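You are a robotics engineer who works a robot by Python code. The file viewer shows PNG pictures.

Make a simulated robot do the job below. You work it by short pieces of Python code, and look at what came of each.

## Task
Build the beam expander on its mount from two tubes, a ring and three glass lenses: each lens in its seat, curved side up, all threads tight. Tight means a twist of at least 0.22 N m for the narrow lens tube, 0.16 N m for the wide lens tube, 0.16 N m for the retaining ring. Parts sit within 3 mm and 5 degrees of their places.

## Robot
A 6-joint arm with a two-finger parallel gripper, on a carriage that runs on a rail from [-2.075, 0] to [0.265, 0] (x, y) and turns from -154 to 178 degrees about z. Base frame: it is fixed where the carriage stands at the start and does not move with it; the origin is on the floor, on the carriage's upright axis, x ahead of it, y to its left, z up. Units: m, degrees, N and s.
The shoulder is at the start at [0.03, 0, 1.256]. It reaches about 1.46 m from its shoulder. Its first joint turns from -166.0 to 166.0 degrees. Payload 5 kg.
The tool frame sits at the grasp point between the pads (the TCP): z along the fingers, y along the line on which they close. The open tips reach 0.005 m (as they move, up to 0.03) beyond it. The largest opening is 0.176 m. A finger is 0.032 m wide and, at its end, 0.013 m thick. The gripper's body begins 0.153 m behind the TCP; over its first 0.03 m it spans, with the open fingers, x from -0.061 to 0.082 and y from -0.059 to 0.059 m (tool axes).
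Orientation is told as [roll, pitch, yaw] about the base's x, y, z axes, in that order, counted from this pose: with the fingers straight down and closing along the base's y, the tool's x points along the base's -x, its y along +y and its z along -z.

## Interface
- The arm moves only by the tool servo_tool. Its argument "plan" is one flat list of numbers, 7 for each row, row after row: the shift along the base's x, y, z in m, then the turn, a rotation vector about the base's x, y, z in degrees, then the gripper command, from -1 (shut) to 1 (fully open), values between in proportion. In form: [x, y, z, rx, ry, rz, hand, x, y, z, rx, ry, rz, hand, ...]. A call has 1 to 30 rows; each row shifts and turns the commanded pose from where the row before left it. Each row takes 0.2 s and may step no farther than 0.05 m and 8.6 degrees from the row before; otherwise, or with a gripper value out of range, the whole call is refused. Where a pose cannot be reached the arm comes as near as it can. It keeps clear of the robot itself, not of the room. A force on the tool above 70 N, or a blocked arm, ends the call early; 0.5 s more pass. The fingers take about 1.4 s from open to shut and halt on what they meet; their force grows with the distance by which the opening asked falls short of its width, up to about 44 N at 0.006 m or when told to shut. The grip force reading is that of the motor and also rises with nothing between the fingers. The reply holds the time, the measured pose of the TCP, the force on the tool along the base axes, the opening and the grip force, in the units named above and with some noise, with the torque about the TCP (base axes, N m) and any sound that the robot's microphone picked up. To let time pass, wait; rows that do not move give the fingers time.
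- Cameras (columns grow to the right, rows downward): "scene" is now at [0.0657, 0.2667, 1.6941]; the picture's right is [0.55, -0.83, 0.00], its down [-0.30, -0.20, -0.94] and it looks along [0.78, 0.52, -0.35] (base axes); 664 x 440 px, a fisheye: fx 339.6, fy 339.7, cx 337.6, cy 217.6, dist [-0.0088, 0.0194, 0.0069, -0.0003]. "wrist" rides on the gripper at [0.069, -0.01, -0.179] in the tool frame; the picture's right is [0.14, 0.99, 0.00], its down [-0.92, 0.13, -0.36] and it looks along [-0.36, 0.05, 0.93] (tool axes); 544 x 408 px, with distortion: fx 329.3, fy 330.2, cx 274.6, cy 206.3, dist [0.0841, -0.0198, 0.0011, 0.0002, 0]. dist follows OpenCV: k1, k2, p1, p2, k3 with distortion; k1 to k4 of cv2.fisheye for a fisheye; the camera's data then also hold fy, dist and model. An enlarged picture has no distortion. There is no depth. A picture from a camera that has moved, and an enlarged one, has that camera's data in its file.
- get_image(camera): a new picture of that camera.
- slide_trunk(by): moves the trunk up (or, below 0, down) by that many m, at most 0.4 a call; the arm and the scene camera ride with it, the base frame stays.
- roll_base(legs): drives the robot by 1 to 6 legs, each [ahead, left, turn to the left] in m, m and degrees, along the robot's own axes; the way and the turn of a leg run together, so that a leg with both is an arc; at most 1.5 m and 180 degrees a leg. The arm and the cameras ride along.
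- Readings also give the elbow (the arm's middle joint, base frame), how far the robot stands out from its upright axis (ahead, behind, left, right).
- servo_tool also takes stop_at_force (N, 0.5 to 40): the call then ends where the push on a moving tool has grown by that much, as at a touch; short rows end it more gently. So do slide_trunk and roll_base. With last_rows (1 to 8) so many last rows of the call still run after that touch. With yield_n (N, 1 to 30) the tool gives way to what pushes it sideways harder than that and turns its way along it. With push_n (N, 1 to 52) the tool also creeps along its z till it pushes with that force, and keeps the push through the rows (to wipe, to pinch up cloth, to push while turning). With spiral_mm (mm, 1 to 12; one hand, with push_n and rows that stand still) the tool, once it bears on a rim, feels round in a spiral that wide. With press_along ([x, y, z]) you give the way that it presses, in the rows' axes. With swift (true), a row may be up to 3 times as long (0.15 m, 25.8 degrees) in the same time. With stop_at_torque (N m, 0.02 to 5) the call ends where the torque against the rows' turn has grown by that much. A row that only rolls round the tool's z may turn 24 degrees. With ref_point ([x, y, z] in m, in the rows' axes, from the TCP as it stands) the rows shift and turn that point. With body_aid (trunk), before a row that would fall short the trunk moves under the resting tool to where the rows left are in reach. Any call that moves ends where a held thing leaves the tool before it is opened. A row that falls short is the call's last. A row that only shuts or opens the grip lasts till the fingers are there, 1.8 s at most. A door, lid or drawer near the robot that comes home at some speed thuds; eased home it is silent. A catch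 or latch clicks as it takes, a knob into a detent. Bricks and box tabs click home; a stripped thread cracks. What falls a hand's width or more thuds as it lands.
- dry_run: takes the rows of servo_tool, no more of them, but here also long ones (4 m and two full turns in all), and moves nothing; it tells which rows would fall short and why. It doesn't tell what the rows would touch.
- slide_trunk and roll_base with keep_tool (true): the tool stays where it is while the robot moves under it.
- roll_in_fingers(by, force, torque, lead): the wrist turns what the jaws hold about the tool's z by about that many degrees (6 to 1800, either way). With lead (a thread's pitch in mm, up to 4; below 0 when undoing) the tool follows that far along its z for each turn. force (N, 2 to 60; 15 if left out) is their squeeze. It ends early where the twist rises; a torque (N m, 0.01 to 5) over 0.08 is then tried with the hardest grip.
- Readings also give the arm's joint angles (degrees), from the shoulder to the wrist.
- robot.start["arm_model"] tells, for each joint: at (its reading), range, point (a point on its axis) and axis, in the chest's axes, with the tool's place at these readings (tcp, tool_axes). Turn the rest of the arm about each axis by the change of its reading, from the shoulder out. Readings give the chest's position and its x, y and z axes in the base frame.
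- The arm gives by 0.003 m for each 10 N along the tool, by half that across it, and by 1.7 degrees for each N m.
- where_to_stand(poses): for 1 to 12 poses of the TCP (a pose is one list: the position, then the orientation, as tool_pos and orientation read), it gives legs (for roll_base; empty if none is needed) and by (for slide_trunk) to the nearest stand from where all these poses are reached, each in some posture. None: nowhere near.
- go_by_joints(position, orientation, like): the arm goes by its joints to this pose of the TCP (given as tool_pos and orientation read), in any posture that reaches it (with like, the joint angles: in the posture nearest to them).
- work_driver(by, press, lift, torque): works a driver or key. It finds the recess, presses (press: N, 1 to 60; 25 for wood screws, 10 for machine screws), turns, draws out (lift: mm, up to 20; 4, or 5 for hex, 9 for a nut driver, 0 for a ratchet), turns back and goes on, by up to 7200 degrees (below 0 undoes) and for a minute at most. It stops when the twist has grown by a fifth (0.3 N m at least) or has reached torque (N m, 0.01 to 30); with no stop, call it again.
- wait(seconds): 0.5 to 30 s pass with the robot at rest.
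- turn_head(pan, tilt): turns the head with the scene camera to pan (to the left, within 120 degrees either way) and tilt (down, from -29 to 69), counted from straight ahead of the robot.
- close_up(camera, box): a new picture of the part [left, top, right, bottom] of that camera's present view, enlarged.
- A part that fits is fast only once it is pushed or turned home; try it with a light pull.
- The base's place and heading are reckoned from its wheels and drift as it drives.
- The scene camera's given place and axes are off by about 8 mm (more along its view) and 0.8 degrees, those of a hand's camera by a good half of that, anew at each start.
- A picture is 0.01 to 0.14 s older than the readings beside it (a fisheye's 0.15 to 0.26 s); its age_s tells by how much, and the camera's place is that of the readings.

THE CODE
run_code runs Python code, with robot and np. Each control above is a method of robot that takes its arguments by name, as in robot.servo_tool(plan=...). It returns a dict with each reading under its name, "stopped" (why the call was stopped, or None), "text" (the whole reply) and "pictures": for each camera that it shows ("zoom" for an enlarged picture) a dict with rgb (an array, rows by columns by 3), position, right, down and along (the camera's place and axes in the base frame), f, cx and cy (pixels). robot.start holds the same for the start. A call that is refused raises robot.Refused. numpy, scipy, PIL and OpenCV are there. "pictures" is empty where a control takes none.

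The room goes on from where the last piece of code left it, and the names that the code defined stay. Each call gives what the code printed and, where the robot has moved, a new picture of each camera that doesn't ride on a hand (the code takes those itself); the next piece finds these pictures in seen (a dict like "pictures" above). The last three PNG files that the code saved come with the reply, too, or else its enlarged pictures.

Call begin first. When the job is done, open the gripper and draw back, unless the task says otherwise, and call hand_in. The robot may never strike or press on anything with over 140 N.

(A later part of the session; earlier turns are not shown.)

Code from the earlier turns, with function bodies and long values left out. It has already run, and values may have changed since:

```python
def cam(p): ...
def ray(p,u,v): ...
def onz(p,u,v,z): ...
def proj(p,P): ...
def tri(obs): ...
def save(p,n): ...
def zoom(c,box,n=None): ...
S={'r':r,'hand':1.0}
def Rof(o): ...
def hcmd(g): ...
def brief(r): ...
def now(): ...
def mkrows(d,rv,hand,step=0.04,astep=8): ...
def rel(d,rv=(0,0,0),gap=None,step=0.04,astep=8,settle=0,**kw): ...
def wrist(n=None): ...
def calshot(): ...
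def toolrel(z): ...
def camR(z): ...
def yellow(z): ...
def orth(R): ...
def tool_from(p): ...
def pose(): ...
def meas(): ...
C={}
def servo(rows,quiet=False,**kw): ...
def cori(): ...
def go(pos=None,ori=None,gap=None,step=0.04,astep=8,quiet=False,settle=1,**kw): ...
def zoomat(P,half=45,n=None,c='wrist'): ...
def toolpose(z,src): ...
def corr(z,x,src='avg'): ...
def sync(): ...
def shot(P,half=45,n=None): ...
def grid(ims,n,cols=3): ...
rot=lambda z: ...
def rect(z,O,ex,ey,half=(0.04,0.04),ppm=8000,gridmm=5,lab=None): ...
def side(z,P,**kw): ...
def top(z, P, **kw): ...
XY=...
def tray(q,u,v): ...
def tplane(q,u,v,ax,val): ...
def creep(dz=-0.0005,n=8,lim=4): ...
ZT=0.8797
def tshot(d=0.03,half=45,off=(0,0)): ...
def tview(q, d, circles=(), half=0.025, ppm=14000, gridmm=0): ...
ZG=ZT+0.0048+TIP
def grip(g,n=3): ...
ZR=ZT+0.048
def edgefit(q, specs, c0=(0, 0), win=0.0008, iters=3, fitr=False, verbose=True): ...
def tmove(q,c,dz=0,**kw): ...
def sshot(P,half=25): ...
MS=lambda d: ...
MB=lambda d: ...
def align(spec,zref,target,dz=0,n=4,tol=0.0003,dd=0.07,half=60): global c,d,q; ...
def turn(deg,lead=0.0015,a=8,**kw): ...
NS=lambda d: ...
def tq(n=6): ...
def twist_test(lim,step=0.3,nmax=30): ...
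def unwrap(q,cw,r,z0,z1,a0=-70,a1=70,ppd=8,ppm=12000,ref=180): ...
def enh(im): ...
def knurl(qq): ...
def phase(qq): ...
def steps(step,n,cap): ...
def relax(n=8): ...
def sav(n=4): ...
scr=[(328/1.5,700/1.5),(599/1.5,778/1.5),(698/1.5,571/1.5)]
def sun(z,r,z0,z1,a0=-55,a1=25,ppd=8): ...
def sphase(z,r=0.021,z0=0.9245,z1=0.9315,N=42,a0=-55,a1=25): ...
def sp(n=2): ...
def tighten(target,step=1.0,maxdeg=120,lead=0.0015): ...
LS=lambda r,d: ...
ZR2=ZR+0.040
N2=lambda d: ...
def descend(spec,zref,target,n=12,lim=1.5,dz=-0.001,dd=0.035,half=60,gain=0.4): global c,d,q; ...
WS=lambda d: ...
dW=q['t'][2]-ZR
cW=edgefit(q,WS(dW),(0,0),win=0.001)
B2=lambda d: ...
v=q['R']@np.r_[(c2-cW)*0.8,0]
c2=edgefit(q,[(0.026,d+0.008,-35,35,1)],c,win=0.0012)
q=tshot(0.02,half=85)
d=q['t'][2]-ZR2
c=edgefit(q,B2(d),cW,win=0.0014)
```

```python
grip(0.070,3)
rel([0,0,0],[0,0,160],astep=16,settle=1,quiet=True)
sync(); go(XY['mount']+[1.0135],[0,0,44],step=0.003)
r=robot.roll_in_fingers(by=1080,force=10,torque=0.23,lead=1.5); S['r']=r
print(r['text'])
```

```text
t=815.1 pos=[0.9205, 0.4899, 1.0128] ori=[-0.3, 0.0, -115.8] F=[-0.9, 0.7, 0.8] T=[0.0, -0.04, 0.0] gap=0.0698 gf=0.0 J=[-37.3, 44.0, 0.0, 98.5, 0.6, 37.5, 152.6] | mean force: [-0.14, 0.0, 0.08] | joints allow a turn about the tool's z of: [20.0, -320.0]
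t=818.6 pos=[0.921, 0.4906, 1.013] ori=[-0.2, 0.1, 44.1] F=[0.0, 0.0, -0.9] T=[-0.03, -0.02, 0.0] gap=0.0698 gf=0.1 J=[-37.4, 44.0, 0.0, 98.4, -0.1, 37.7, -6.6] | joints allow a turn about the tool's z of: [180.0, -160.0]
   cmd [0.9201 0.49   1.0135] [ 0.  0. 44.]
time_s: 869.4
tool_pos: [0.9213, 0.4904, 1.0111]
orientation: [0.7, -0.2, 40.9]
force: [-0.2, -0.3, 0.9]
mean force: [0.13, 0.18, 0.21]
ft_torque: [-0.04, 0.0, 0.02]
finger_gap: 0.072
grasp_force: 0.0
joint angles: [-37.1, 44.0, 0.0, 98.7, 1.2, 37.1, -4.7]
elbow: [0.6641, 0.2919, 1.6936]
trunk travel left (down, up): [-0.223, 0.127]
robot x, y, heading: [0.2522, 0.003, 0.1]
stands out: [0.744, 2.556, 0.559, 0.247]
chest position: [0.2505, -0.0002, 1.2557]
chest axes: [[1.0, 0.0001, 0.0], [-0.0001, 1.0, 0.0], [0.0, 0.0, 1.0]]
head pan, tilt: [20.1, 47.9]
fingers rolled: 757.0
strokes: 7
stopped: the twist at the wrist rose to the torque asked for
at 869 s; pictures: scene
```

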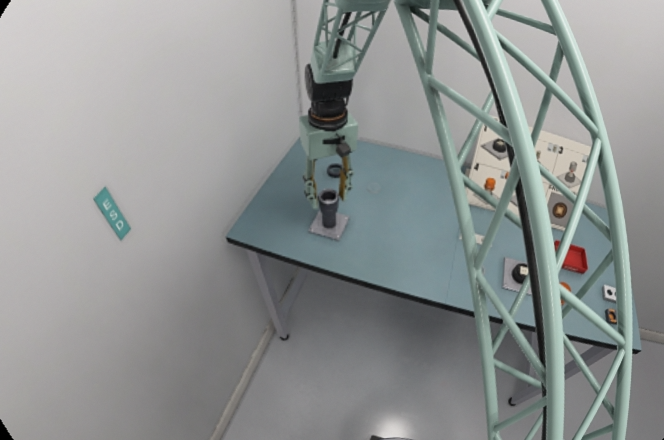

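```python
sync(); go(XY['mount']+[1.0107],[0,0,25],step=0.003,gap=0.070)
q=tshot(0.005,half=85); d=q['t'][2]-(ZR+0.080); print(q['t'],d,q['ori'])
c=edgefit(q,WS(d),(0,0),win=0.0012)
if np.linalg.norm(c)>0.0006: tmove(q,c*0.7)
print(sp())
grip(0.063,2); grip(0.054,5)
o=tighten(0.24,step=1.5,maxdeg=24)
grip(0.072,3)
print(sp())
save(sshot([0.92,0.49,0.97],28),'b.png')
```

```text
t=870.7 pos=[0.9176, 0.4889, 1.0129] ori=[-0.2, 0.0, 24.6] F=[0.7, -0.2, -0.2] T=[-0.02, 0.0, -0.02] gap=0.0703 gf=0.1 J=[-37.6, 44.0, 0.0, 98.8, -0.3, 37.2, 13.2] | joints allow a turn about the tool's z of: [160.0, -180.0]
   cmd [0.9201 0.49   1.0107] [ 0.  0. 25.]
[0.91832151 0.48920074 1.01200875] 0.004308750471478939 [-0.3, 0.0, 24.8]
centre mm [ 0.6  -0.04] dr [0. 0. 0.] n 57 med err mm 0.309
((np.float64(3.14), np.float64(1.5)), (np.float64(-3.61), np.float64(0.81)))
t=872.0 pos=[0.9177, 0.4888, 1.0129] ori=[-0.3, 0.0, 24.8] F=[-1.0, -0.3, -0.4] T=[-0.01, 0.01, 0.02] gap=0.0628 gf=0.3 J=[-37.6, 44.0, 0.0, 98.8, -0.4, 37.2, 13.0] | mean force: [0.04, -0.2, -0.19] | joints allow a turn about the tool's z of: [160.0, -180.0]
t=873.6 pos=[0.9177, 0.4888, 1.013] ori=[-0.4, 0.0, 24.8] F=[-0.4, 0.2, -0.2] T=[-0.27, -0.11, 0.0] gap=0.0584 gf=25.4 J=[-37.6, 44.0, 0.0, 98.8, -0.6, 37.3, 13.3] | mean force: [0.11, 0.17, 0.23] | joints allow a turn about the tool's z of: [160.0, -180.0]
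[24 0.26] [23 0.21] [21 0.22] [19 0.25] [18 0.26]
last five mean 0.24
t=875.7 pos=[0.9176, 0.489, 1.013] ori=[-0.3, -0.1, 18.0] F=[-0.3, 0.4, 0.5] T=[-0.29, -0.08, 0.26] gap=0.0584 gf=24.7 J=[-37.6, 44.0, 0.0, 98.7, -0.5, 37.3, 19.9] | joints allow a turn about the tool's z of: [150.0, -190.0]
t=876.6 pos=[0.9177, 0.4889, 1.013] ori=[0.2, 0.0, 17.5] F=[1.5, 0.1, -0.3] T=[-0.03, 0.0, -0.02] gap=0.0724 gf=0.0 J=[-37.4, 44.0, 0.0, 98.9, 0.3, 37.1, 19.6] | mean force: [-0.18, 0.26, -0.08] | joints allow a turn about the tool's z of: [150.0, -190.0]
((np.float64(-3.17), np.float64(1.59)), (np.float64(-0.88), np.float64(0.89)))
at 877 s; pictures: scene, b.png
```

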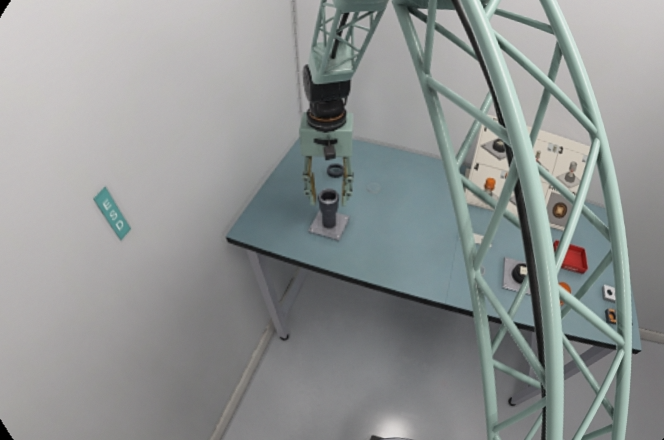

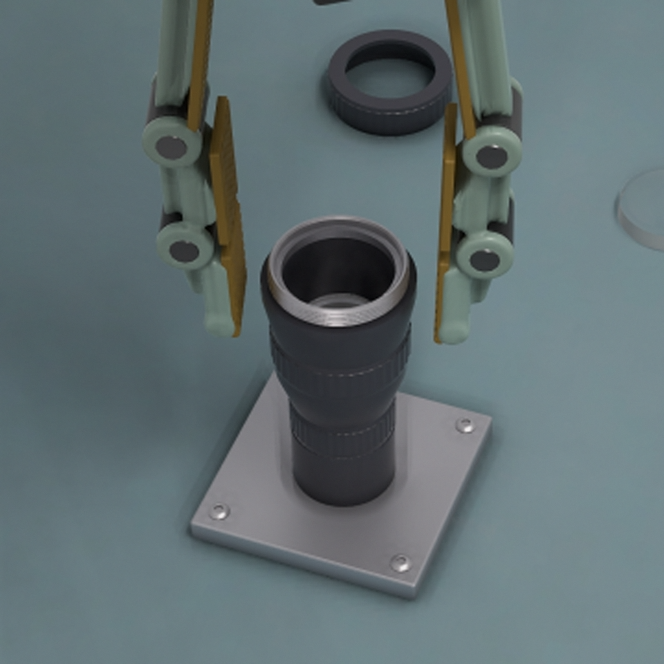

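```python
s1=sav(4)
a=enh(sun(s1,0.021,0.915,0.942,-70,70)); b=enh(sun(s1,0.027,0.955,0.982,-70,70))
grid([b,a],'a.png',1)
for N in (40,42,44,46): print(N,sphase(s1,z0=0.934,z1=0.9365,N=N,a0=-18,a1=40))
for N in (50,52,54,56,58): print(N,sphase(s1,r=0.027,z0=0.974,z1=0.9765,N=N,a0=-18,a1=40))
```

```text
40 (np.float64(4.38), np.float64(1.24))
42 (np.float64(-3.86), np.float64(1.52))
44 (np.float64(-3.18), np.float64(1.64))
46 (np.float64(-2.54), np.float64(1.57))
50 (np.float64(2.53), np.float64(0.7))
52 (np.float64(2.87), np.float64(0.4))
54 (np.float64(3.14), np.float64(0.17))
56 (np.float64(2.42), np.float64(0.02))
58 (np.float64(0.98), np.float64(0.08))
at 877 s; pictures: a.png
```

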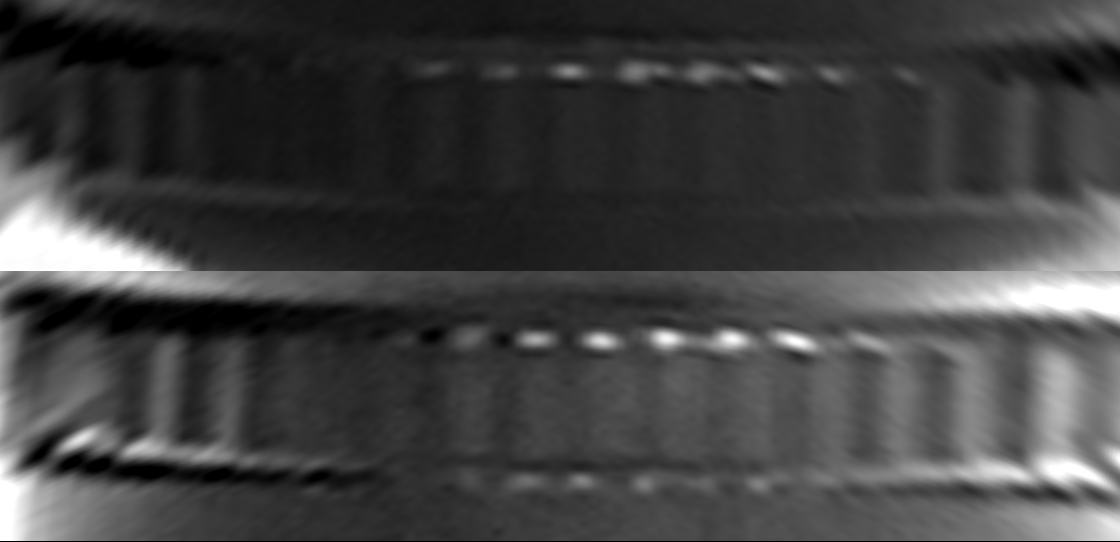

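```python
def both(n=1):
    z=sav(n)
    g=z['rgb'].mean(2); 
    # plate screw as a reference for camera shake
    x0,y0=int(scr[1][0]),int(scr[1][1]); w=g[y0-14:y0+15,x0-14:x0+15]; w=abs(w-np.median(w)); w=np.clip(w-8,0,None)
    xx=(w.sum(0)*np.arange(29)).sum()/w.sum()
    return float(sphase(z,z0=0.934,z1=0.9365,N=44,a0=-18,a1=30)[0]),float(sphase(z,r=0.027,z0=0.974,z1=0.9765,N=44,a0=-18,a1=30)[0]),round(float(xx),2)
for i in range(4):
    q=tshot(0.005,half=85); d=q['t'][2]-(ZR+0.080)
    g0=q['R'].T@(np.r_[XY['mount'],ZR+0.08]-q['t'])
    c=edgefit(q,WS(d),g0[:2],win=0.0014); print(q['t'].round(4),q['ori'],(g0*1000).round(1))
    if np.linalg.norm(c)<0.0007: break
    tmove(q,c*0.8,1.0107-q['t'][2] if i==0 else 0,quiet=True)
save(tview(q,d,[(0.0255,d,*c),(0.0295,d+0.008,*c)],half=0.04,ppm=9000),'a.png')
print('open',both(2))
grip(0.063,2); grip(0.054,5)
print('shut',both(2))
for i in range(5):
    r=servo([[0,0,0,0,0,-1.5,S['hand']]],quiet=True); print(r['time_s'],r['orientation'],r['ft_torque'],r['force'],both())
relax(3); print(both(2))
grip(0.072,3); print('open',both(2))
```

```text
centre mm [-1.91  0.  ] dr [0. 0. 0.] n 177 med err mm 0.116
[0.9184 0.4895 1.0124] [0.2, 0.0, 17.5] [-1.8 -0.1  4.7]
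centre mm [-0.06  1.11] dr [0. 0. 0.] n 170 med err mm 0.084
[0.9201 0.4895 1.0092] [0.2, 0.0, 17.5] [-0.2  0.5  1.5]
centre mm [-0.23  0.08] dr [0. 0. 0.] n 177 med err mm 0.129
[0.9198 0.49   1.01  ] [0.2, 0.0, 17.5] [-0.3 -0.1  2.3]
open (-3.12, 1.34, 16.12)
t=880.5 pos=[0.92, 0.4891, 1.0112] ori=[0.2, 0.0, 17.5] F=[0.0, -1.3, 0.3] T=[-0.01, 0.02, -0.02] gap=0.0628 gf=0.6 J=[-37.4, 44.2, 0.0, 98.7, 0.3, 37.1, 19.6] | mean force: [0.08, 0.1, 0.1] | joints allow a turn about the tool's z of: [150.0, -190.0]
t=881.9 pos=[0.92, 0.4892, 1.0112] ori=[0.2, 0.0, 17.5] F=[-0.2, -0.4, 0.0] T=[0.0, 0.02, -0.01] gap=0.0583 gf=25.1 J=[-37.4, 44.2, 0.0, 98.6, 0.3, 37.1, 19.5] | mean force: [-0.1, 0.08, 0.08] | joints allow a turn about the tool's z of: [150.0, -190.0]
shut (-3.35, 1.11, 16.31)
882.4 [0.3, 0.0, 16.7] [-0.01, 0.0, 0.23] [0.6, -1.0, 0.1] (-3.24, 1.18, 16.28)
882.8 [0.2, 0.0, 15.0] [-0.03, 0.01, 0.28] [-0.6, 0.3, -0.3] (3.96, 0.02, 16.34)
883.2 [0.1, 0.1, 13.3] [0.02, 0.03, 0.24] [-3.0, -0.2, 0.1] (2.2, -1.82, 16.35)
883.6 [0.3, 0.0, 12.0] [0.0, 0.0, 0.32] [-0.9, -0.7, -0.5] (1.19, -2.93, 16.35)
884.1 [0.2, -0.1, 10.4] [0.02, 0.02, 0.32] [-0.4, -0.9, 3.3] (-0.13, -3.95, 16.31)
relax [884.6 9.9 0.14] [885.1 9.9 0.09] [885.6 9.8 0.14]
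(-1.77, 2.47, 16.32)
t=886.5 pos=[0.92, 0.4892, 1.0102] ori=[0.2, 0.0, 9.8] F=[-0.3, 0.9, 0.6] T=[-0.01, 0.0, 0.02] gap=0.0724 gf=0.3 J=[-37.4, 44.3, 0.0, 98.6, 0.3, 37.0, 27.2] | mean force: [0.15, -0.12, 0.63] | joints allow a turn about the tool's z of: [140.0, -200.0]
open (-1.88, 2.53, 16.24)
at 887 s; pictures: scene, a.png
```

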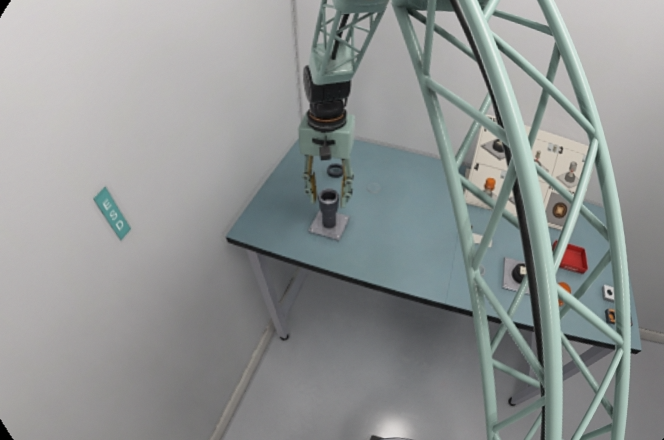

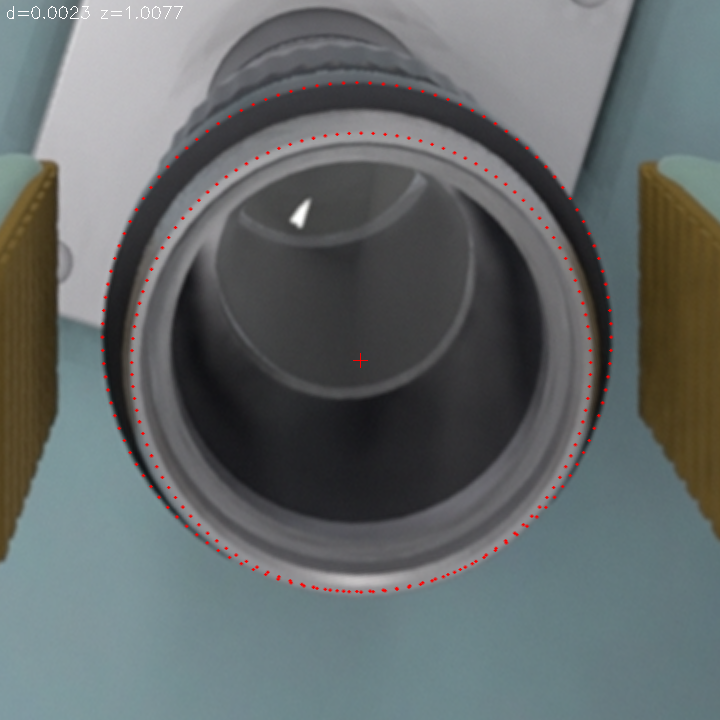

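```python
PH0=both(3); print(PH0)
rel([0,0,0.07],step=0.012,quiet=True); sync()
go(XY['Lb']+[1.08],[0,0,0],gap=0.062,quiet=True); sync()
go(XY['Lb']+[0.94],[0,0,0],step=0.015,stop_at_force=4)
q=tshot(0.05,half=56); d=q['t'][2]-(ZT+0.010); print(q['t'],d)
g0=q['R'].T@(np.r_[XY['Lb'],ZT+0.01]-q['t']); print(g0)
c=edgefit(q,LS(0.0235,d),g0[:2],win=0.0012)
save(tview(q,d,[(0.0235,d,*c),(0.0235,d+0.01,*c)],half=0.034,ppm=11000),'a.png')
```

```text
(-1.87, 2.53, 16.26)
t=897.2 pos=[1.1196, 0.4068, 0.9394] ori=[-0.1, -0.2, -0.2] F=[-1.2, -0.5, -0.3] T=[-0.03, -0.02, 0.01] gap=0.0616 gf=0.1 J=[-26.0, 56.8, 0.0, 78.3, -0.3, 44.6, 26.3] | joints allow a turn about the tool's z of: [140.0, -190.0]
   cmd [1.1196 0.4092 0.94  ] [-0.  0.  0.]
[1.1197725  0.40784722 0.94014564] 0.050445635641139575
[0.00040987 0.0014364  0.05044195]
centre mm [0.19 0.69] dr [0. 0.] n 108 med err mm 0.14
at 898 s; pictures: scene, a.png
```

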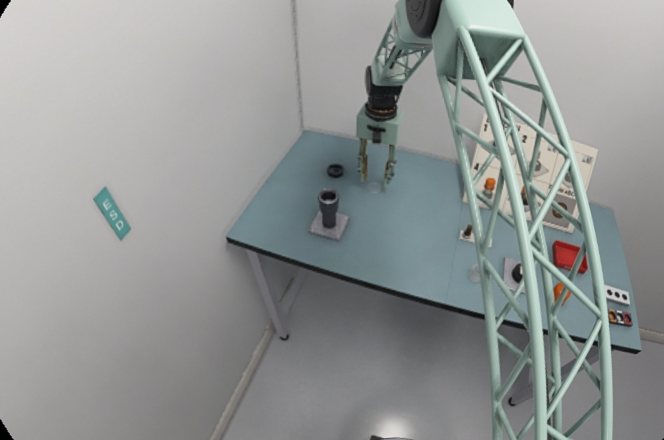

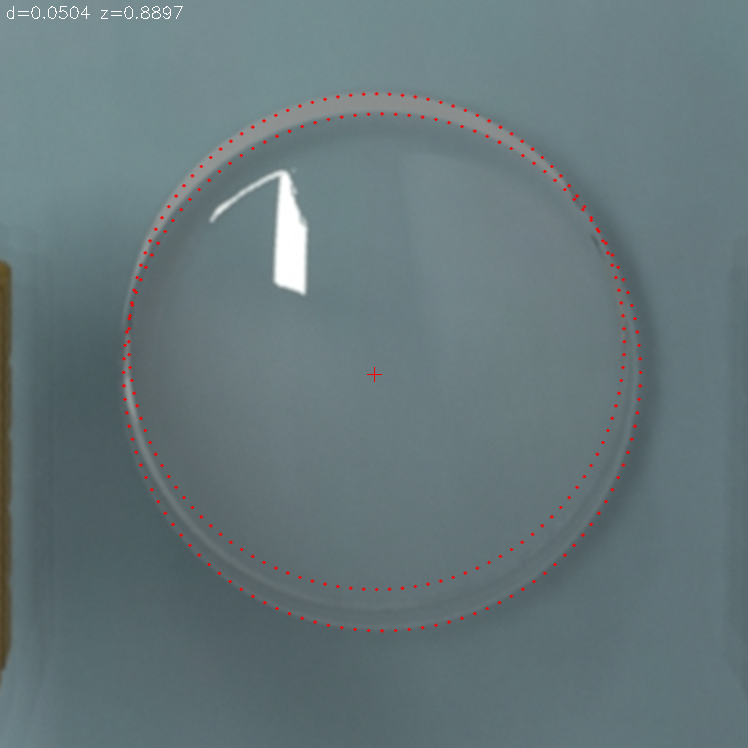

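```python
v=q['R']@np.r_[c,0]; rel([v[0],v[1],0],step=0.003,gap=0.057,quiet=True)
rel([0,0,ZG+0.0003-q['t'][2]],step=0.005,stop_at_force=4,settle=1)
for i in range(4):
    q=tshot(0.03,half=62); d=q['t'][2]-(ZT+0.010); print(q['t'],d)
    c=edgefit(q,LS(0.0235,d),(0,0),win=0.001)
    ez=0.9142-q['t'][2]
    if abs(ez)<0.0006 and abs(c[1])<0.0008 and abs(c[0])<0.001: break
    tmove(q,c*0.6,ez*0.8,quiet=True)
save(tview(q,d,[(0.0235,d,*c),(0.0235,d+0.01,*c)],half=0.034,ppm=11000),'a.png')
```

```text
t=900.2 pos=[1.1209, 0.4081, 0.9131] ori=[-0.1, -0.2, -0.2] F=[-0.9, -0.1, 0.3] T=[-0.03, 0.02, 0.03] gap=0.0564 gf=0.1 J=[-26.0, 58.4, 0.0, 78.3, -0.3, 43.0, 26.3] | joints allow a turn about the tool's z of: [140.0, -190.0]
[1.12071898 0.40806813 0.91414796] 0.024447962827199743
centre mm [-0.23  0.69] dr [0. 0.] n 116 med err mm 0.184
at 901 s; pictures: scene, a.png
```

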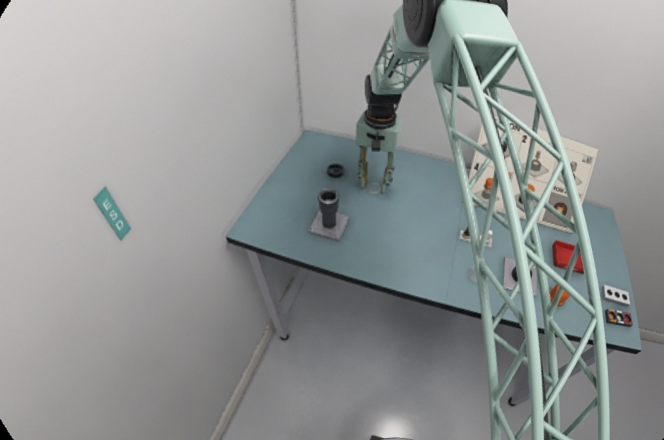

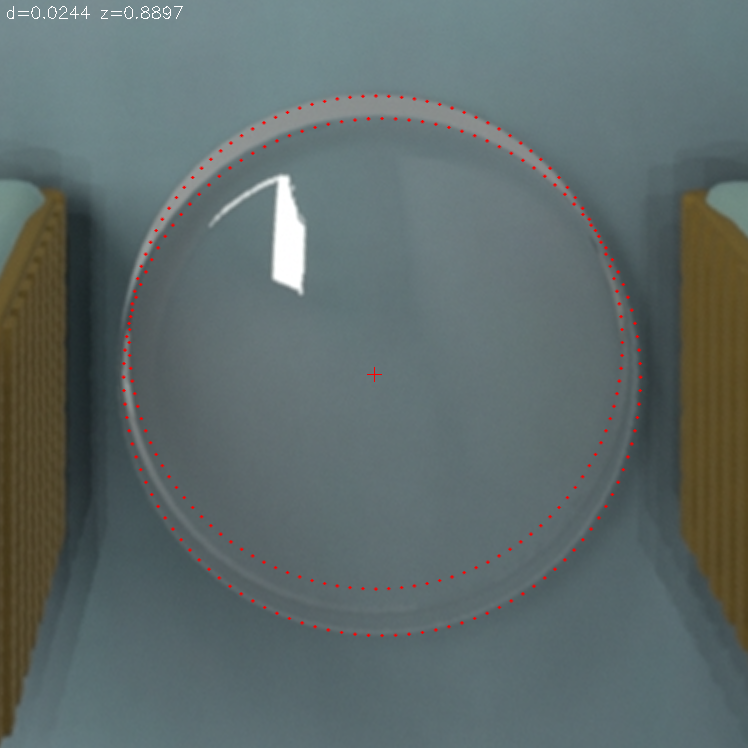

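```python
grip(0.051,2); grip(0.0435,5)
q=tshot(0.03,half=62); dL=q['t'][2]-(ZT+0.010); print(q['t'],dL)
cL=edgefit(q,LS(0.0235,dL),(0,0),win=0.0008)
a=tview(q,dL,[(0.0235,dL,*cL),(0.0235,dL+0.01,*cL)],half=0.034,ppm=11000)
rel([0,0,0.02],step=0.005,settle=2)
q=tshot(0.03,half=62)
edgefit(q,LS(0.0235,dL),(0,0),win=0.0008)
grid([a,tview(q,dL,[(0.0235,dL,*cL),(0.0235,dL+0.01,*cL)],half=0.034,ppm=11000)],'a.png',2)
```

```text
t=901.4 pos=[1.1208, 0.408, 0.9133] ori=[-0.1, -0.2, -0.2] F=[-0.4, 0.3, -0.2] T=[0.0, 0.03, 0.01] gap=0.0505 gf=0.1 J=[-26.0, 58.4, 0.0, 78.3, -0.3, 43.0, 26.3] | mean force: [-0.13, 0.27, 0.12] | joints allow a turn about the tool's z of: [140.0, -190.0]
t=903.0 pos=[1.1208, 0.408, 0.9133] ori=[0.0, -0.2, -0.2] F=[0.3, 0.2, -1.4] T=[0.01, -0.01, 0.01] gap=0.0463 gf=14.8 J=[-26.0, 58.4, 0.0, 78.3, -0.3, 43.0, 26.3] | mean force: [0.07, -0.13, 0.03] | joints allow a turn about the tool's z of: [140.0, -190.0]
[1.12071401 0.40807949 0.91414661] 0.024446608110864188
centre mm [0.05 0.09] dr [0. 0.] n 96 med err mm 0.079
t=904.8 pos=[1.1209, 0.4089, 0.9342] ori=[-0.1, -0.2, -0.2] F=[-0.6, -0.4, -1.5] T=[0.0, 0.02, 0.01] gap=0.0463 gf=14.4 J=[-26.0, 57.2, 0.0, 78.4, -0.3, 44.2, 26.3] | mean force: [-0.14, -0.05, 0.09] | joints allow a turn about the tool's z of: [140.0, -190.0]
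centre mm [0.14 0.11] dr [0. 0.] n 77 med err mm 0.04
at 905 s; pictures: scene, a.png
```

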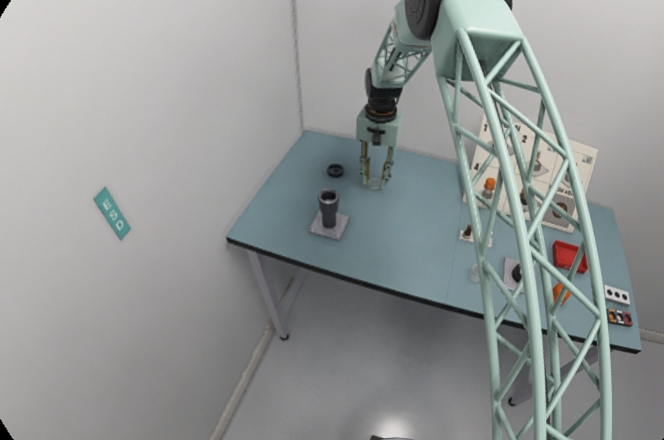

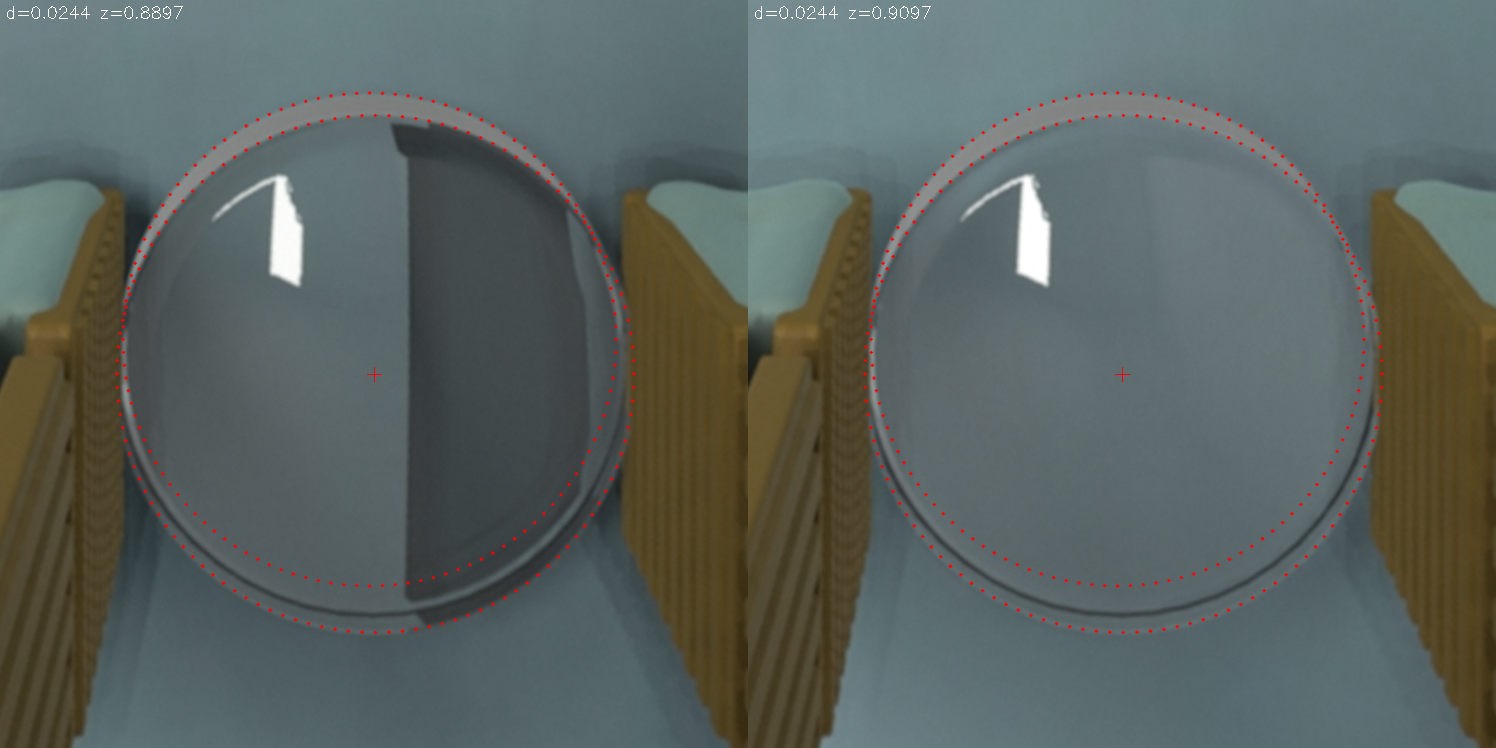

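```python
go([None,None,1.07],step=0.015,quiet=True)
go(XY['mount']+[1.07],[0,0,0],step=0.02,quiet=True)
sync()
ZR3=ZR+0.080
go(XY['mount']+[1.048],[0,0,0],step=0.006,stop_at_force=3)
q=tshot(0.035,half=70); d=q['t'][2]-ZR3; print(q['t'],d,q['ori'])
g0=q['R'].T@(np.r_[XY['mount'],ZR3]-q['t']); print(g0)
W2=lambda d:[(0.0262,d+0.008,-40,40,-1),(0.0293,d+0.008,-36,36,1)]
c=edgefit(q,W2(d),g0[:2],win=0.0012)
edgefit(q,[(0.0245,d,-40,40,1)],c,win=0.0006)
edgefit(q,[(0.0258,d,-40,40,-1)],c,win=0.0006)
edgefit(q,[(0.021,d+0.118,-35,35,1)],c,win=0.001)
save(tview(q,d,[(0.0245,d,*c),(0.0262,d+0.008,*c),(0.0293,d+0.008,*c),(0.0235,dL+0.01,*cL)],half=0.038,ppm=12000),'a.png')
```

```text
t=912.5 pos=[0.9198, 0.4904, 1.0487] ori=[0.1, 0.1, 0.0] F=[0.9, -0.3, -0.4] T=[0.01, 0.0, 0.01] gap=0.0463 gf=15.0 J=[-37.3, 41.9, 0.0, 97.6, 0.4, 40.6, 37.2] | joints allow a turn about the tool's z of: [130.0, -210.0]
   cmd [0.9201 0.49   1.048 ] [ 0.  0. -0.]
[0.92044476 0.48972405 1.04935038] 0.041650380491202066 [0.1, 0.1, 0.0]
[0.00024784 0.00023479 0.04165132]
centre mm [ 0.65 -0.32] dr [0. 0.] n 78 med err mm 0.037
centre mm [ 0.55 -0.28] dr [0.] n 41 med err mm 0.003
centre mm [ 0.23 -0.31] dr [0.] n 41 med err mm 0.01
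centre mm [ 0.32 -0.49] dr [0.] n 36 med err mm 0.003
at 913 s; pictures: scene, a.png
```

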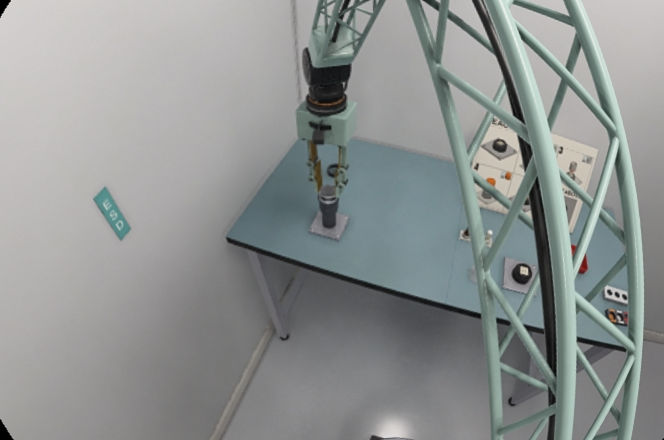

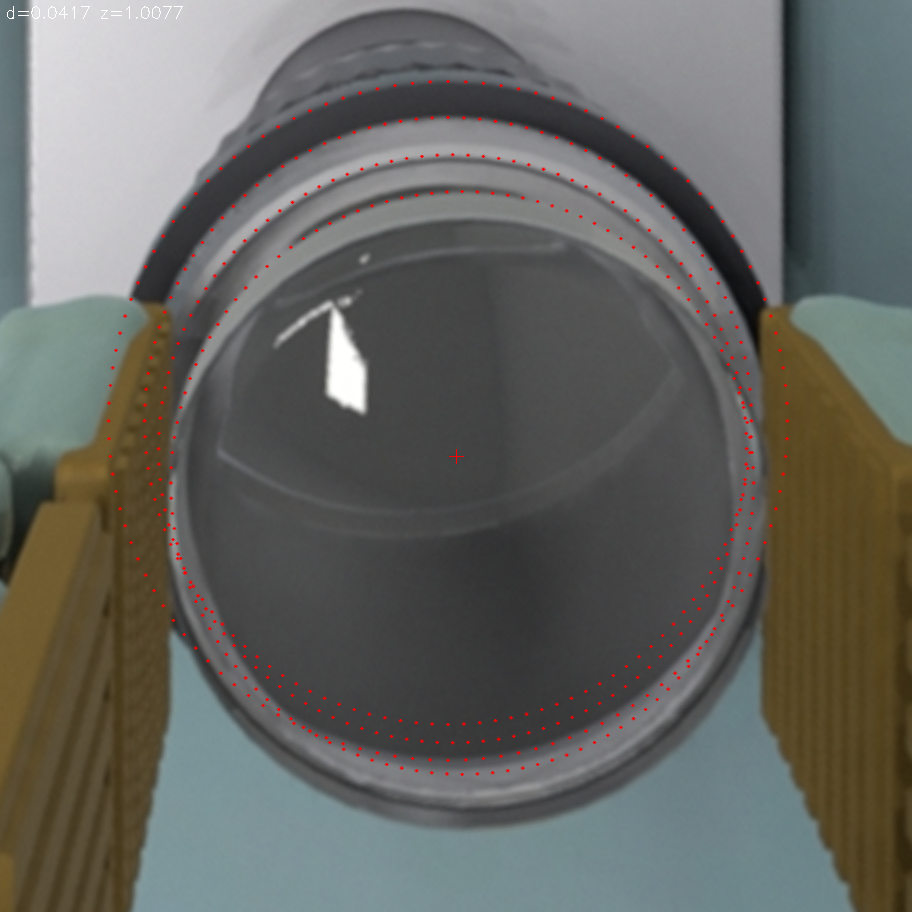

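```python
W2=lambda d:[(0.0264,d+0.008,-40,40,-1),(0.0295,d+0.008,-36,36,1)]
c=edgefit(q,W2(d),c,win=0.0012)
descend(W2,ZR3,cL,n=15,half=70)
save(tview(q,d,[(0.0245,d,*c),(0.0235,dL,*cL)],half=0.038,ppm=12000),'a.png')
```

```text
centre mm [ 0.43 -0.3 ] dr [0. 0.] n 78 med err mm 0.037
0 [0.9206 0.49   1.047 ] err [-0.36 -0.16] F [-0.23, -0.36, -0.73] 0.0463 None
1 [0.9204 0.49   1.0466] err [-0.42 -0.1 ] F [-0.04, -0.26, -0.44] 0.0463 None
2 [0.9199 0.491  1.0452] err [-0.38 -0.11] F [0.27, 0.18, -0.62] 0.0463 None
3 [0.9198 0.49   1.0444] err [-0.37 -0.15] F [-0.09, -0.19, -0.39] 0.0463 None
4 [0.9203 0.4906 1.0429] err [-0.28 -0.19] F [-0.14, 0.44, -0.32] 0.0463 None
5 [0.9203 0.4906 1.0429] err [-0.3  -0.18] F [-0.14, 0.36, -0.75] 0.0463 None
6 [0.92   0.4904 1.0409] err [-0.13 -0.22] F [-0.01, 0.13, -0.26] 0.0463 None
7 [0.9203 0.4895 1.0402] err [0.07 0.88] F [-0.02, -0.13, -0.6] 0.0463 None
8 [0.9204 0.4902 1.0389] err [0.18 0.51] F [0.25, 0.9, -0.38] 0.0463 None
9 [0.9201 0.4891 1.0371] err [0.29 0.46] F [0.23, 0.15, -0.47] 0.0463 None
10 [0.92   0.49   1.0369] err [ 0.15 -0.26] F [-0.24, 0.4, 2.12] 0.0463 None
at 931 s; pictures: scene, a.png
```

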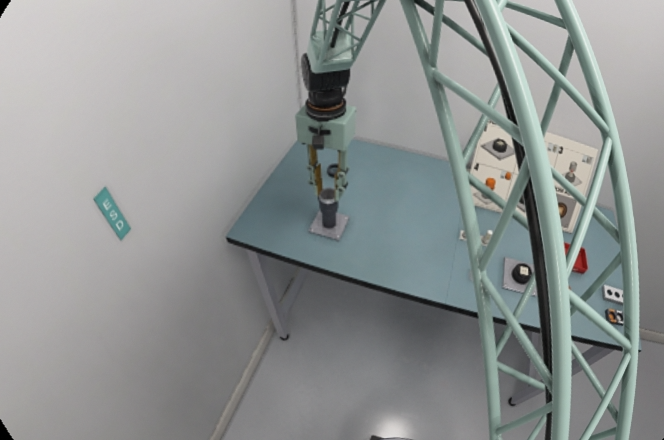

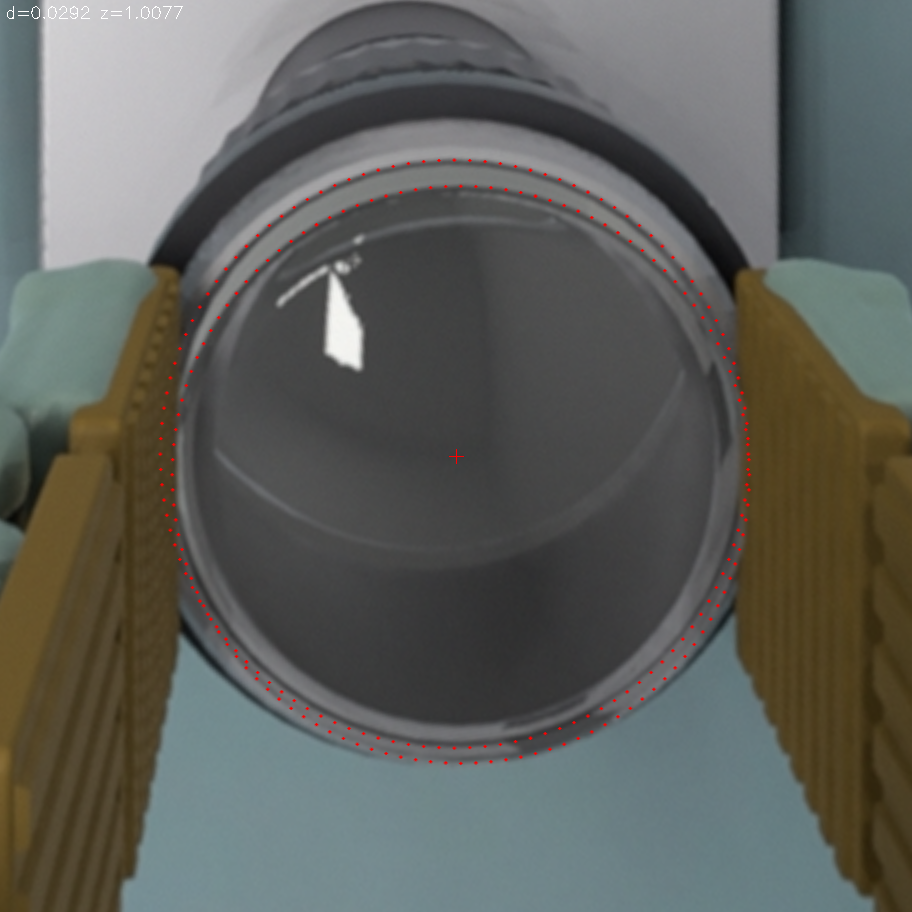

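```python
grip(0.058,4)
rel([0,0,0.03],step=0.006)
go(gap=0.085,quiet=True,settle=3)
q=tshot(0.06,half=58); d=q['t'][2]-ZR3
c=edgefit(q,W2(d),(0,0),win=0.0015); print(q['t']+q['R']@np.r_[c,d])
a=tview(q,d,[(0.0245,d,*c),(0.0235,d-0.006,*c)],half=0.034,ppm=9700)
go([None,None,1.085],quiet=True)
print(robot.dry_run(plan=list(np.array(XY['ring']+[1.085])-C['p'])+[0,0,0,0, 0,0,-0.175,0,0,0,0])['text'])
go([1.12,0.54,1.085],[0,0,0],quiet=True); sync()
b=sshot([0.92,0.49,0.97],25); print(both(3),PH0)
go(XY['ring']+[0.945],[0,0,0],step=0.015,stop_at_force=4)
ZRING=ZT+0.017
q=tshot(0.045,half=72); d=q['t'][2]-ZRING
g0=q['R'].T@(np.r_[XY['ring'],ZRING]-q['t']); print(g0)
grid([a,b,tview(q,d,[(0.0305,d,*g0[:2]),(0.0215,d,*g0[:2])],half=0.038,ppm=8700)],'a.png')
```

```text
t=931.7 pos=[0.9202, 0.4896, 1.0361] ori=[-0.2, 0.0, -0.1] F=[0.2, -0.4, 0.1] T=[-0.01, 0.0, 0.0] gap=0.0576 gf=0.1 J=[-37.5, 42.6, 0.0, 98.0, -0.2, 39.5, 37.8] | mean force: [0.13, 0.15, 0.87] | joints allow a turn about the tool's z of: [130.0, -210.0]
t=933.1 pos=[0.9208, 0.4912, 1.0689] ori=[0.0, -0.1, -0.1] F=[-0.4, 0.4, 0.8] T=[0.04, 0.0, -0.03] gap=0.0576 gf=0.0 J=[-37.5, 40.6, 0.0, 97.3, -0.2, 42.1, 37.8] | joints allow a turn about the tool's z of: [130.0, -210.0]
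centre mm [0.32 0.06] dr [0. 0.] n 76 med err mm 0.021
[0.92006676 0.4905265  1.00769964]
every row is in reach
(-1.22, 2.63, 16.6) (-1.87, 2.53, 16.26)
t=944.6 pos=[1.1499, 0.5537, 0.9442] ori=[-0.2, 0.1, -0.2] F=[-0.2, 0.7, -0.3] T=[0.05, 0.02, 0.07] gap=0.0847 gf=0.0 J=[-32.6, 65.1, 0.0, 57.0, -0.2, 58.0, 32.8] | joints allow a turn about the tool's z of: [140.0, -200.0]
   cmd [1.153  0.5569 0.945 ] [0. 0. 0.]
[-0.0038045   0.00293927  0.04671123]
at 945 s; pictures: scene, a.png
```

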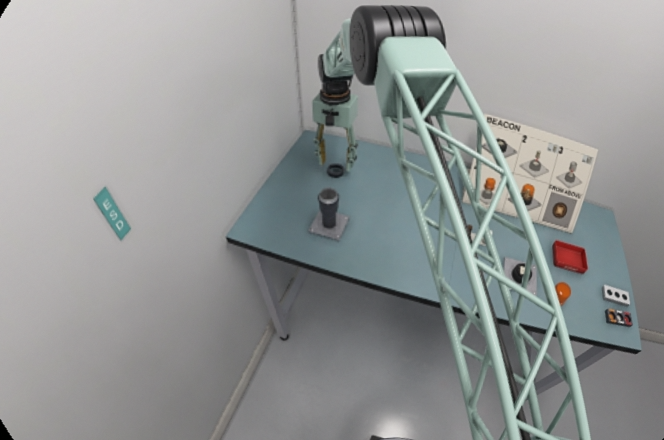

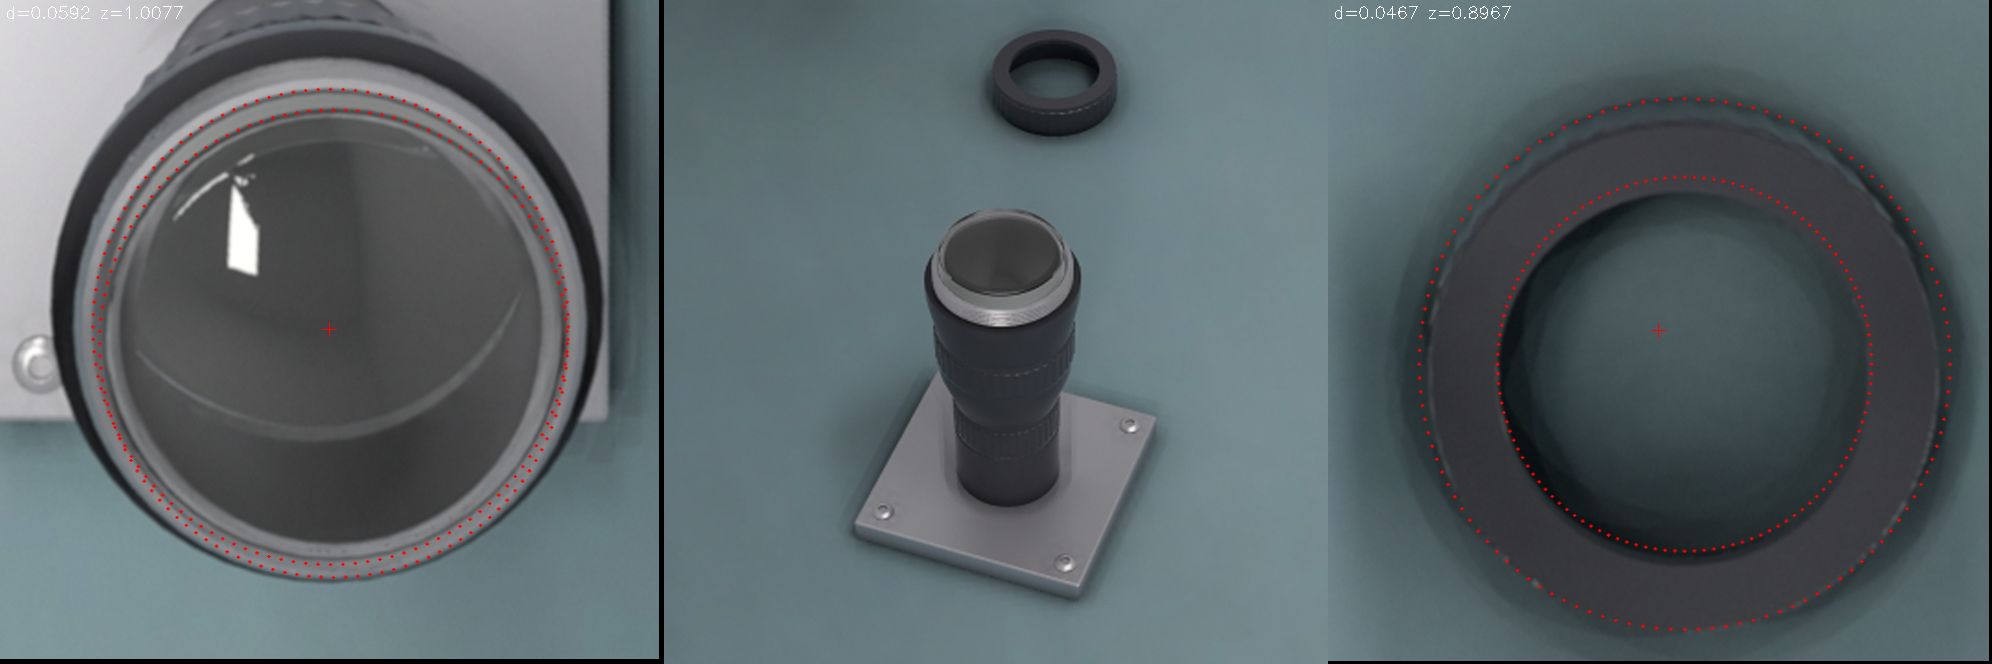

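```python
RS=lambda d:[(0.0214,d,-110,110,1),(0.0214,d,130,230,1)]
c=edgefit(q,RS(d),(-0.0055,0.0028),win=0.0008,fitr=True)
print(q['t']+q['R']@np.r_[c,d])
v=q['R']@np.r_[c,0]; rel([v[0],v[1],0],[0.15,-0.1,0],step=0.003,gap=0.074,quiet=True)
rel([0,0,0.9125-q['t'][2]],step=0.005,stop_at_force=4,settle=1)
for i in range(4):
    q=tshot(0.02,half=80); d=q['t'][2]-ZRING; print(q['t'],d,q['ori'])
    c=edgefit(q,RS(d),(0,0),win=0.0015)
    ez=0.9122-q['t'][2]
    if abs(ez)<0.0009 and np.linalg.norm(c)<0.0006: break
    tmove(q,c*0.7,ez*0.7,quiet=True)
save(tview(q,d,[(0.0214,d,*c),(0.0293,d,*c)],half=0.04,ppm=10000),'a.png')
```

```text
centre mm [-5.18  2.8 ] dr [-0.24  0.39] n 115 med err mm 0.041
[1.15437529 0.55675816 0.89668734]
t=947.8 pos=[1.1552, 0.5572, 0.914] ori=[0.4, 0.2, -0.1] F=[-0.2, -0.5, 1.1] T=[-0.03, -0.01, 0.02] gap=0.0735 gf=0.0 J=[-32.4, 67.5, 0.0, 55.4, 0.4, 57.1, 32.2] | joints allow a turn about the tool's z of: [140.0, -200.0]
[1.15505311 0.55676595 0.91350029] 0.016800290034887033 [0.4, 0.1, -0.1]
centre mm [ 0.04 -0.39] dr [0. 0.] n 127 med err mm 0.185
[1.15529232 0.55636462 0.91230199] 0.015601991937268966 [0.4, 0.1, -0.1]
centre mm [-0.01  0.22] dr [0. 0.] n 125 med err mm 0.182
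at 950 s; pictures: scene, a.png
```

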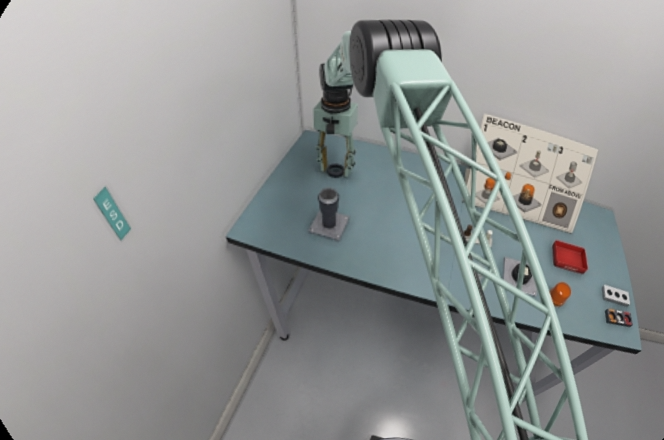

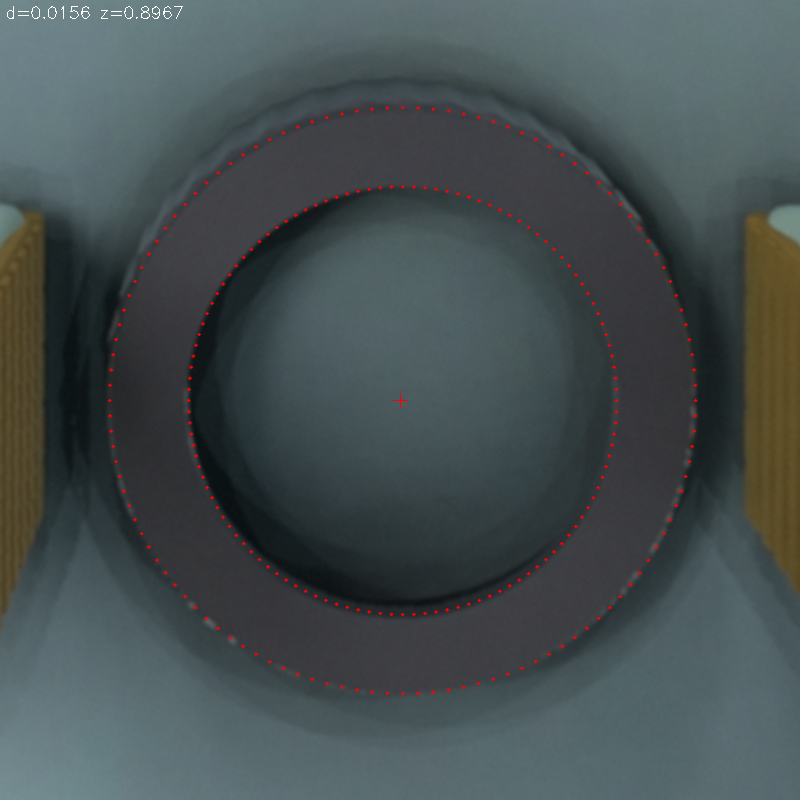

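```python
grip(0.064,3); grip(0.0545,5)
q=tshot(0.02,half=80); dR=q['t'][2]-ZRING; print(dR)
cR=edgefit(q,RS(dR),(0,0),win=0.001)
a=tview(q,dR,[(0.0214,dR,*cR),(0.0293,dR,*cR)],half=0.04,ppm=8000)
rel([0,0,0.02],step=0.005,settle=2)
q=tshot(0.02,half=80)
edgefit(q,RS(dR),(0,0),win=0.001)
b=tview(q,dR,[(0.0214,dR,*cR),(0.0293,dR,*cR)],half=0.04,ppm=8000)
go([1.13,0.545,1.08],[0,0,0],step=0.015,quiet=True)
go(XY['mount']+[1.08],[0,0,0],step=0.02,quiet=True)
for y in (90,180): go(XY['mount']+[1.08],[0,0,y],quiet=True)
sync()
go(XY['mount']+[1.058],[0,0,180],step=0.005,stop_at_force=3)
q=tshot(0.05,half=78); d=q['t'][2]-ZR3; print(q['t'],d,q['ori'])
g0=q['R'].T@(np.r_[XY['mount'],ZR3]-q['t']); print(g0)
B3=lambda d:[(0.021,d+0.118,-40,40,1)]
c=edgefit(q,B3(d),g0[:2],win=0.0015)
c2=edgefit(q,[(0.0295,d+0.008,-30,30,1)],c,win=0.001)
grid([a,b,tview(q,d,[(0.021,d+0.118,*c),(0.0295,d+0.008,*c2),(0.0293,dR,*cR)],half=0.045,ppm=7100)],'a.png')
```

```text
t=950.7 pos=[1.1546, 0.5567, 0.9127] ori=[0.4, 0.1, -0.1] F=[-0.3, -0.6, -0.7] T=[-0.04, 0.02, 0.03] gap=0.0634 gf=0.1 J=[-32.4, 67.4, 0.0, 55.6, 0.4, 56.9, 32.2] | mean force: [-0.03, -0.16, 0.28] | joints allow a turn about the tool's z of: [140.0, -200.0]
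t=952.1 pos=[1.1546, 0.5567, 0.9126] ori=[0.4, 0.1, -0.1] F=[-0.2, -0.7, -0.2] T=[-0.04, 0.01, -0.04] gap=0.0588 gf=25.2 J=[-32.4, 67.4, 0.0, 55.6, 0.4, 56.9, 32.2] | mean force: [0.03, -0.16, 0.04] | joints allow a turn about the tool's z of: [140.0, -200.0]
0.015501991937268977
centre mm [-0.01  0.16] dr [0. 0.] n 126 med err mm 0.214
t=953.9 pos=[1.155, 0.555, 0.9322] ori=[0.4, 0.1, -0.1] F=[0.0, -0.9, 0.6] T=[-0.02, 0.01, -0.01] gap=0.0588 gf=25.5 J=[-32.3, 66.3, 0.0, 55.7, 0.4, 58.0, 32.2] | mean force: [-0.06, 0.06, -0.02] | joints allow a turn about the tool's z of: [140.0, -200.0]
centre mm [-0.34 -0.25] dr [0. 0.] n 69 med err mm 0.081
t=967.3 pos=[0.9207, 0.4903, 1.058] ori=[0.2, 0.5, -179.8] F=[1.1, 0.3, -0.4] T=[0.01, -0.04, 0.02] gap=0.0588 gf=25.5 J=[-37.7, 41.2, 0.0, 97.7, -0.6, 41.0, -142.0] | joints allow a turn about the tool's z of: [310.0, -30.0]
   cmd [0.9201 0.49   1.058 ] [  0.   0. 180.]
[0.91983283 0.49091376 1.05932911] 0.05162911231577838 [0.1, 0.3, -179.7]
[-2.04971847e-05  7.29531601e-04  5.16327313e-02]
centre mm [-0.89  0.17] dr [0.] n 41 med err mm 0.021
centre mm [-0.54  0.82] dr [0.] n 30 med err mm 0.005
at 968 s; pictures: scene, a.png
```

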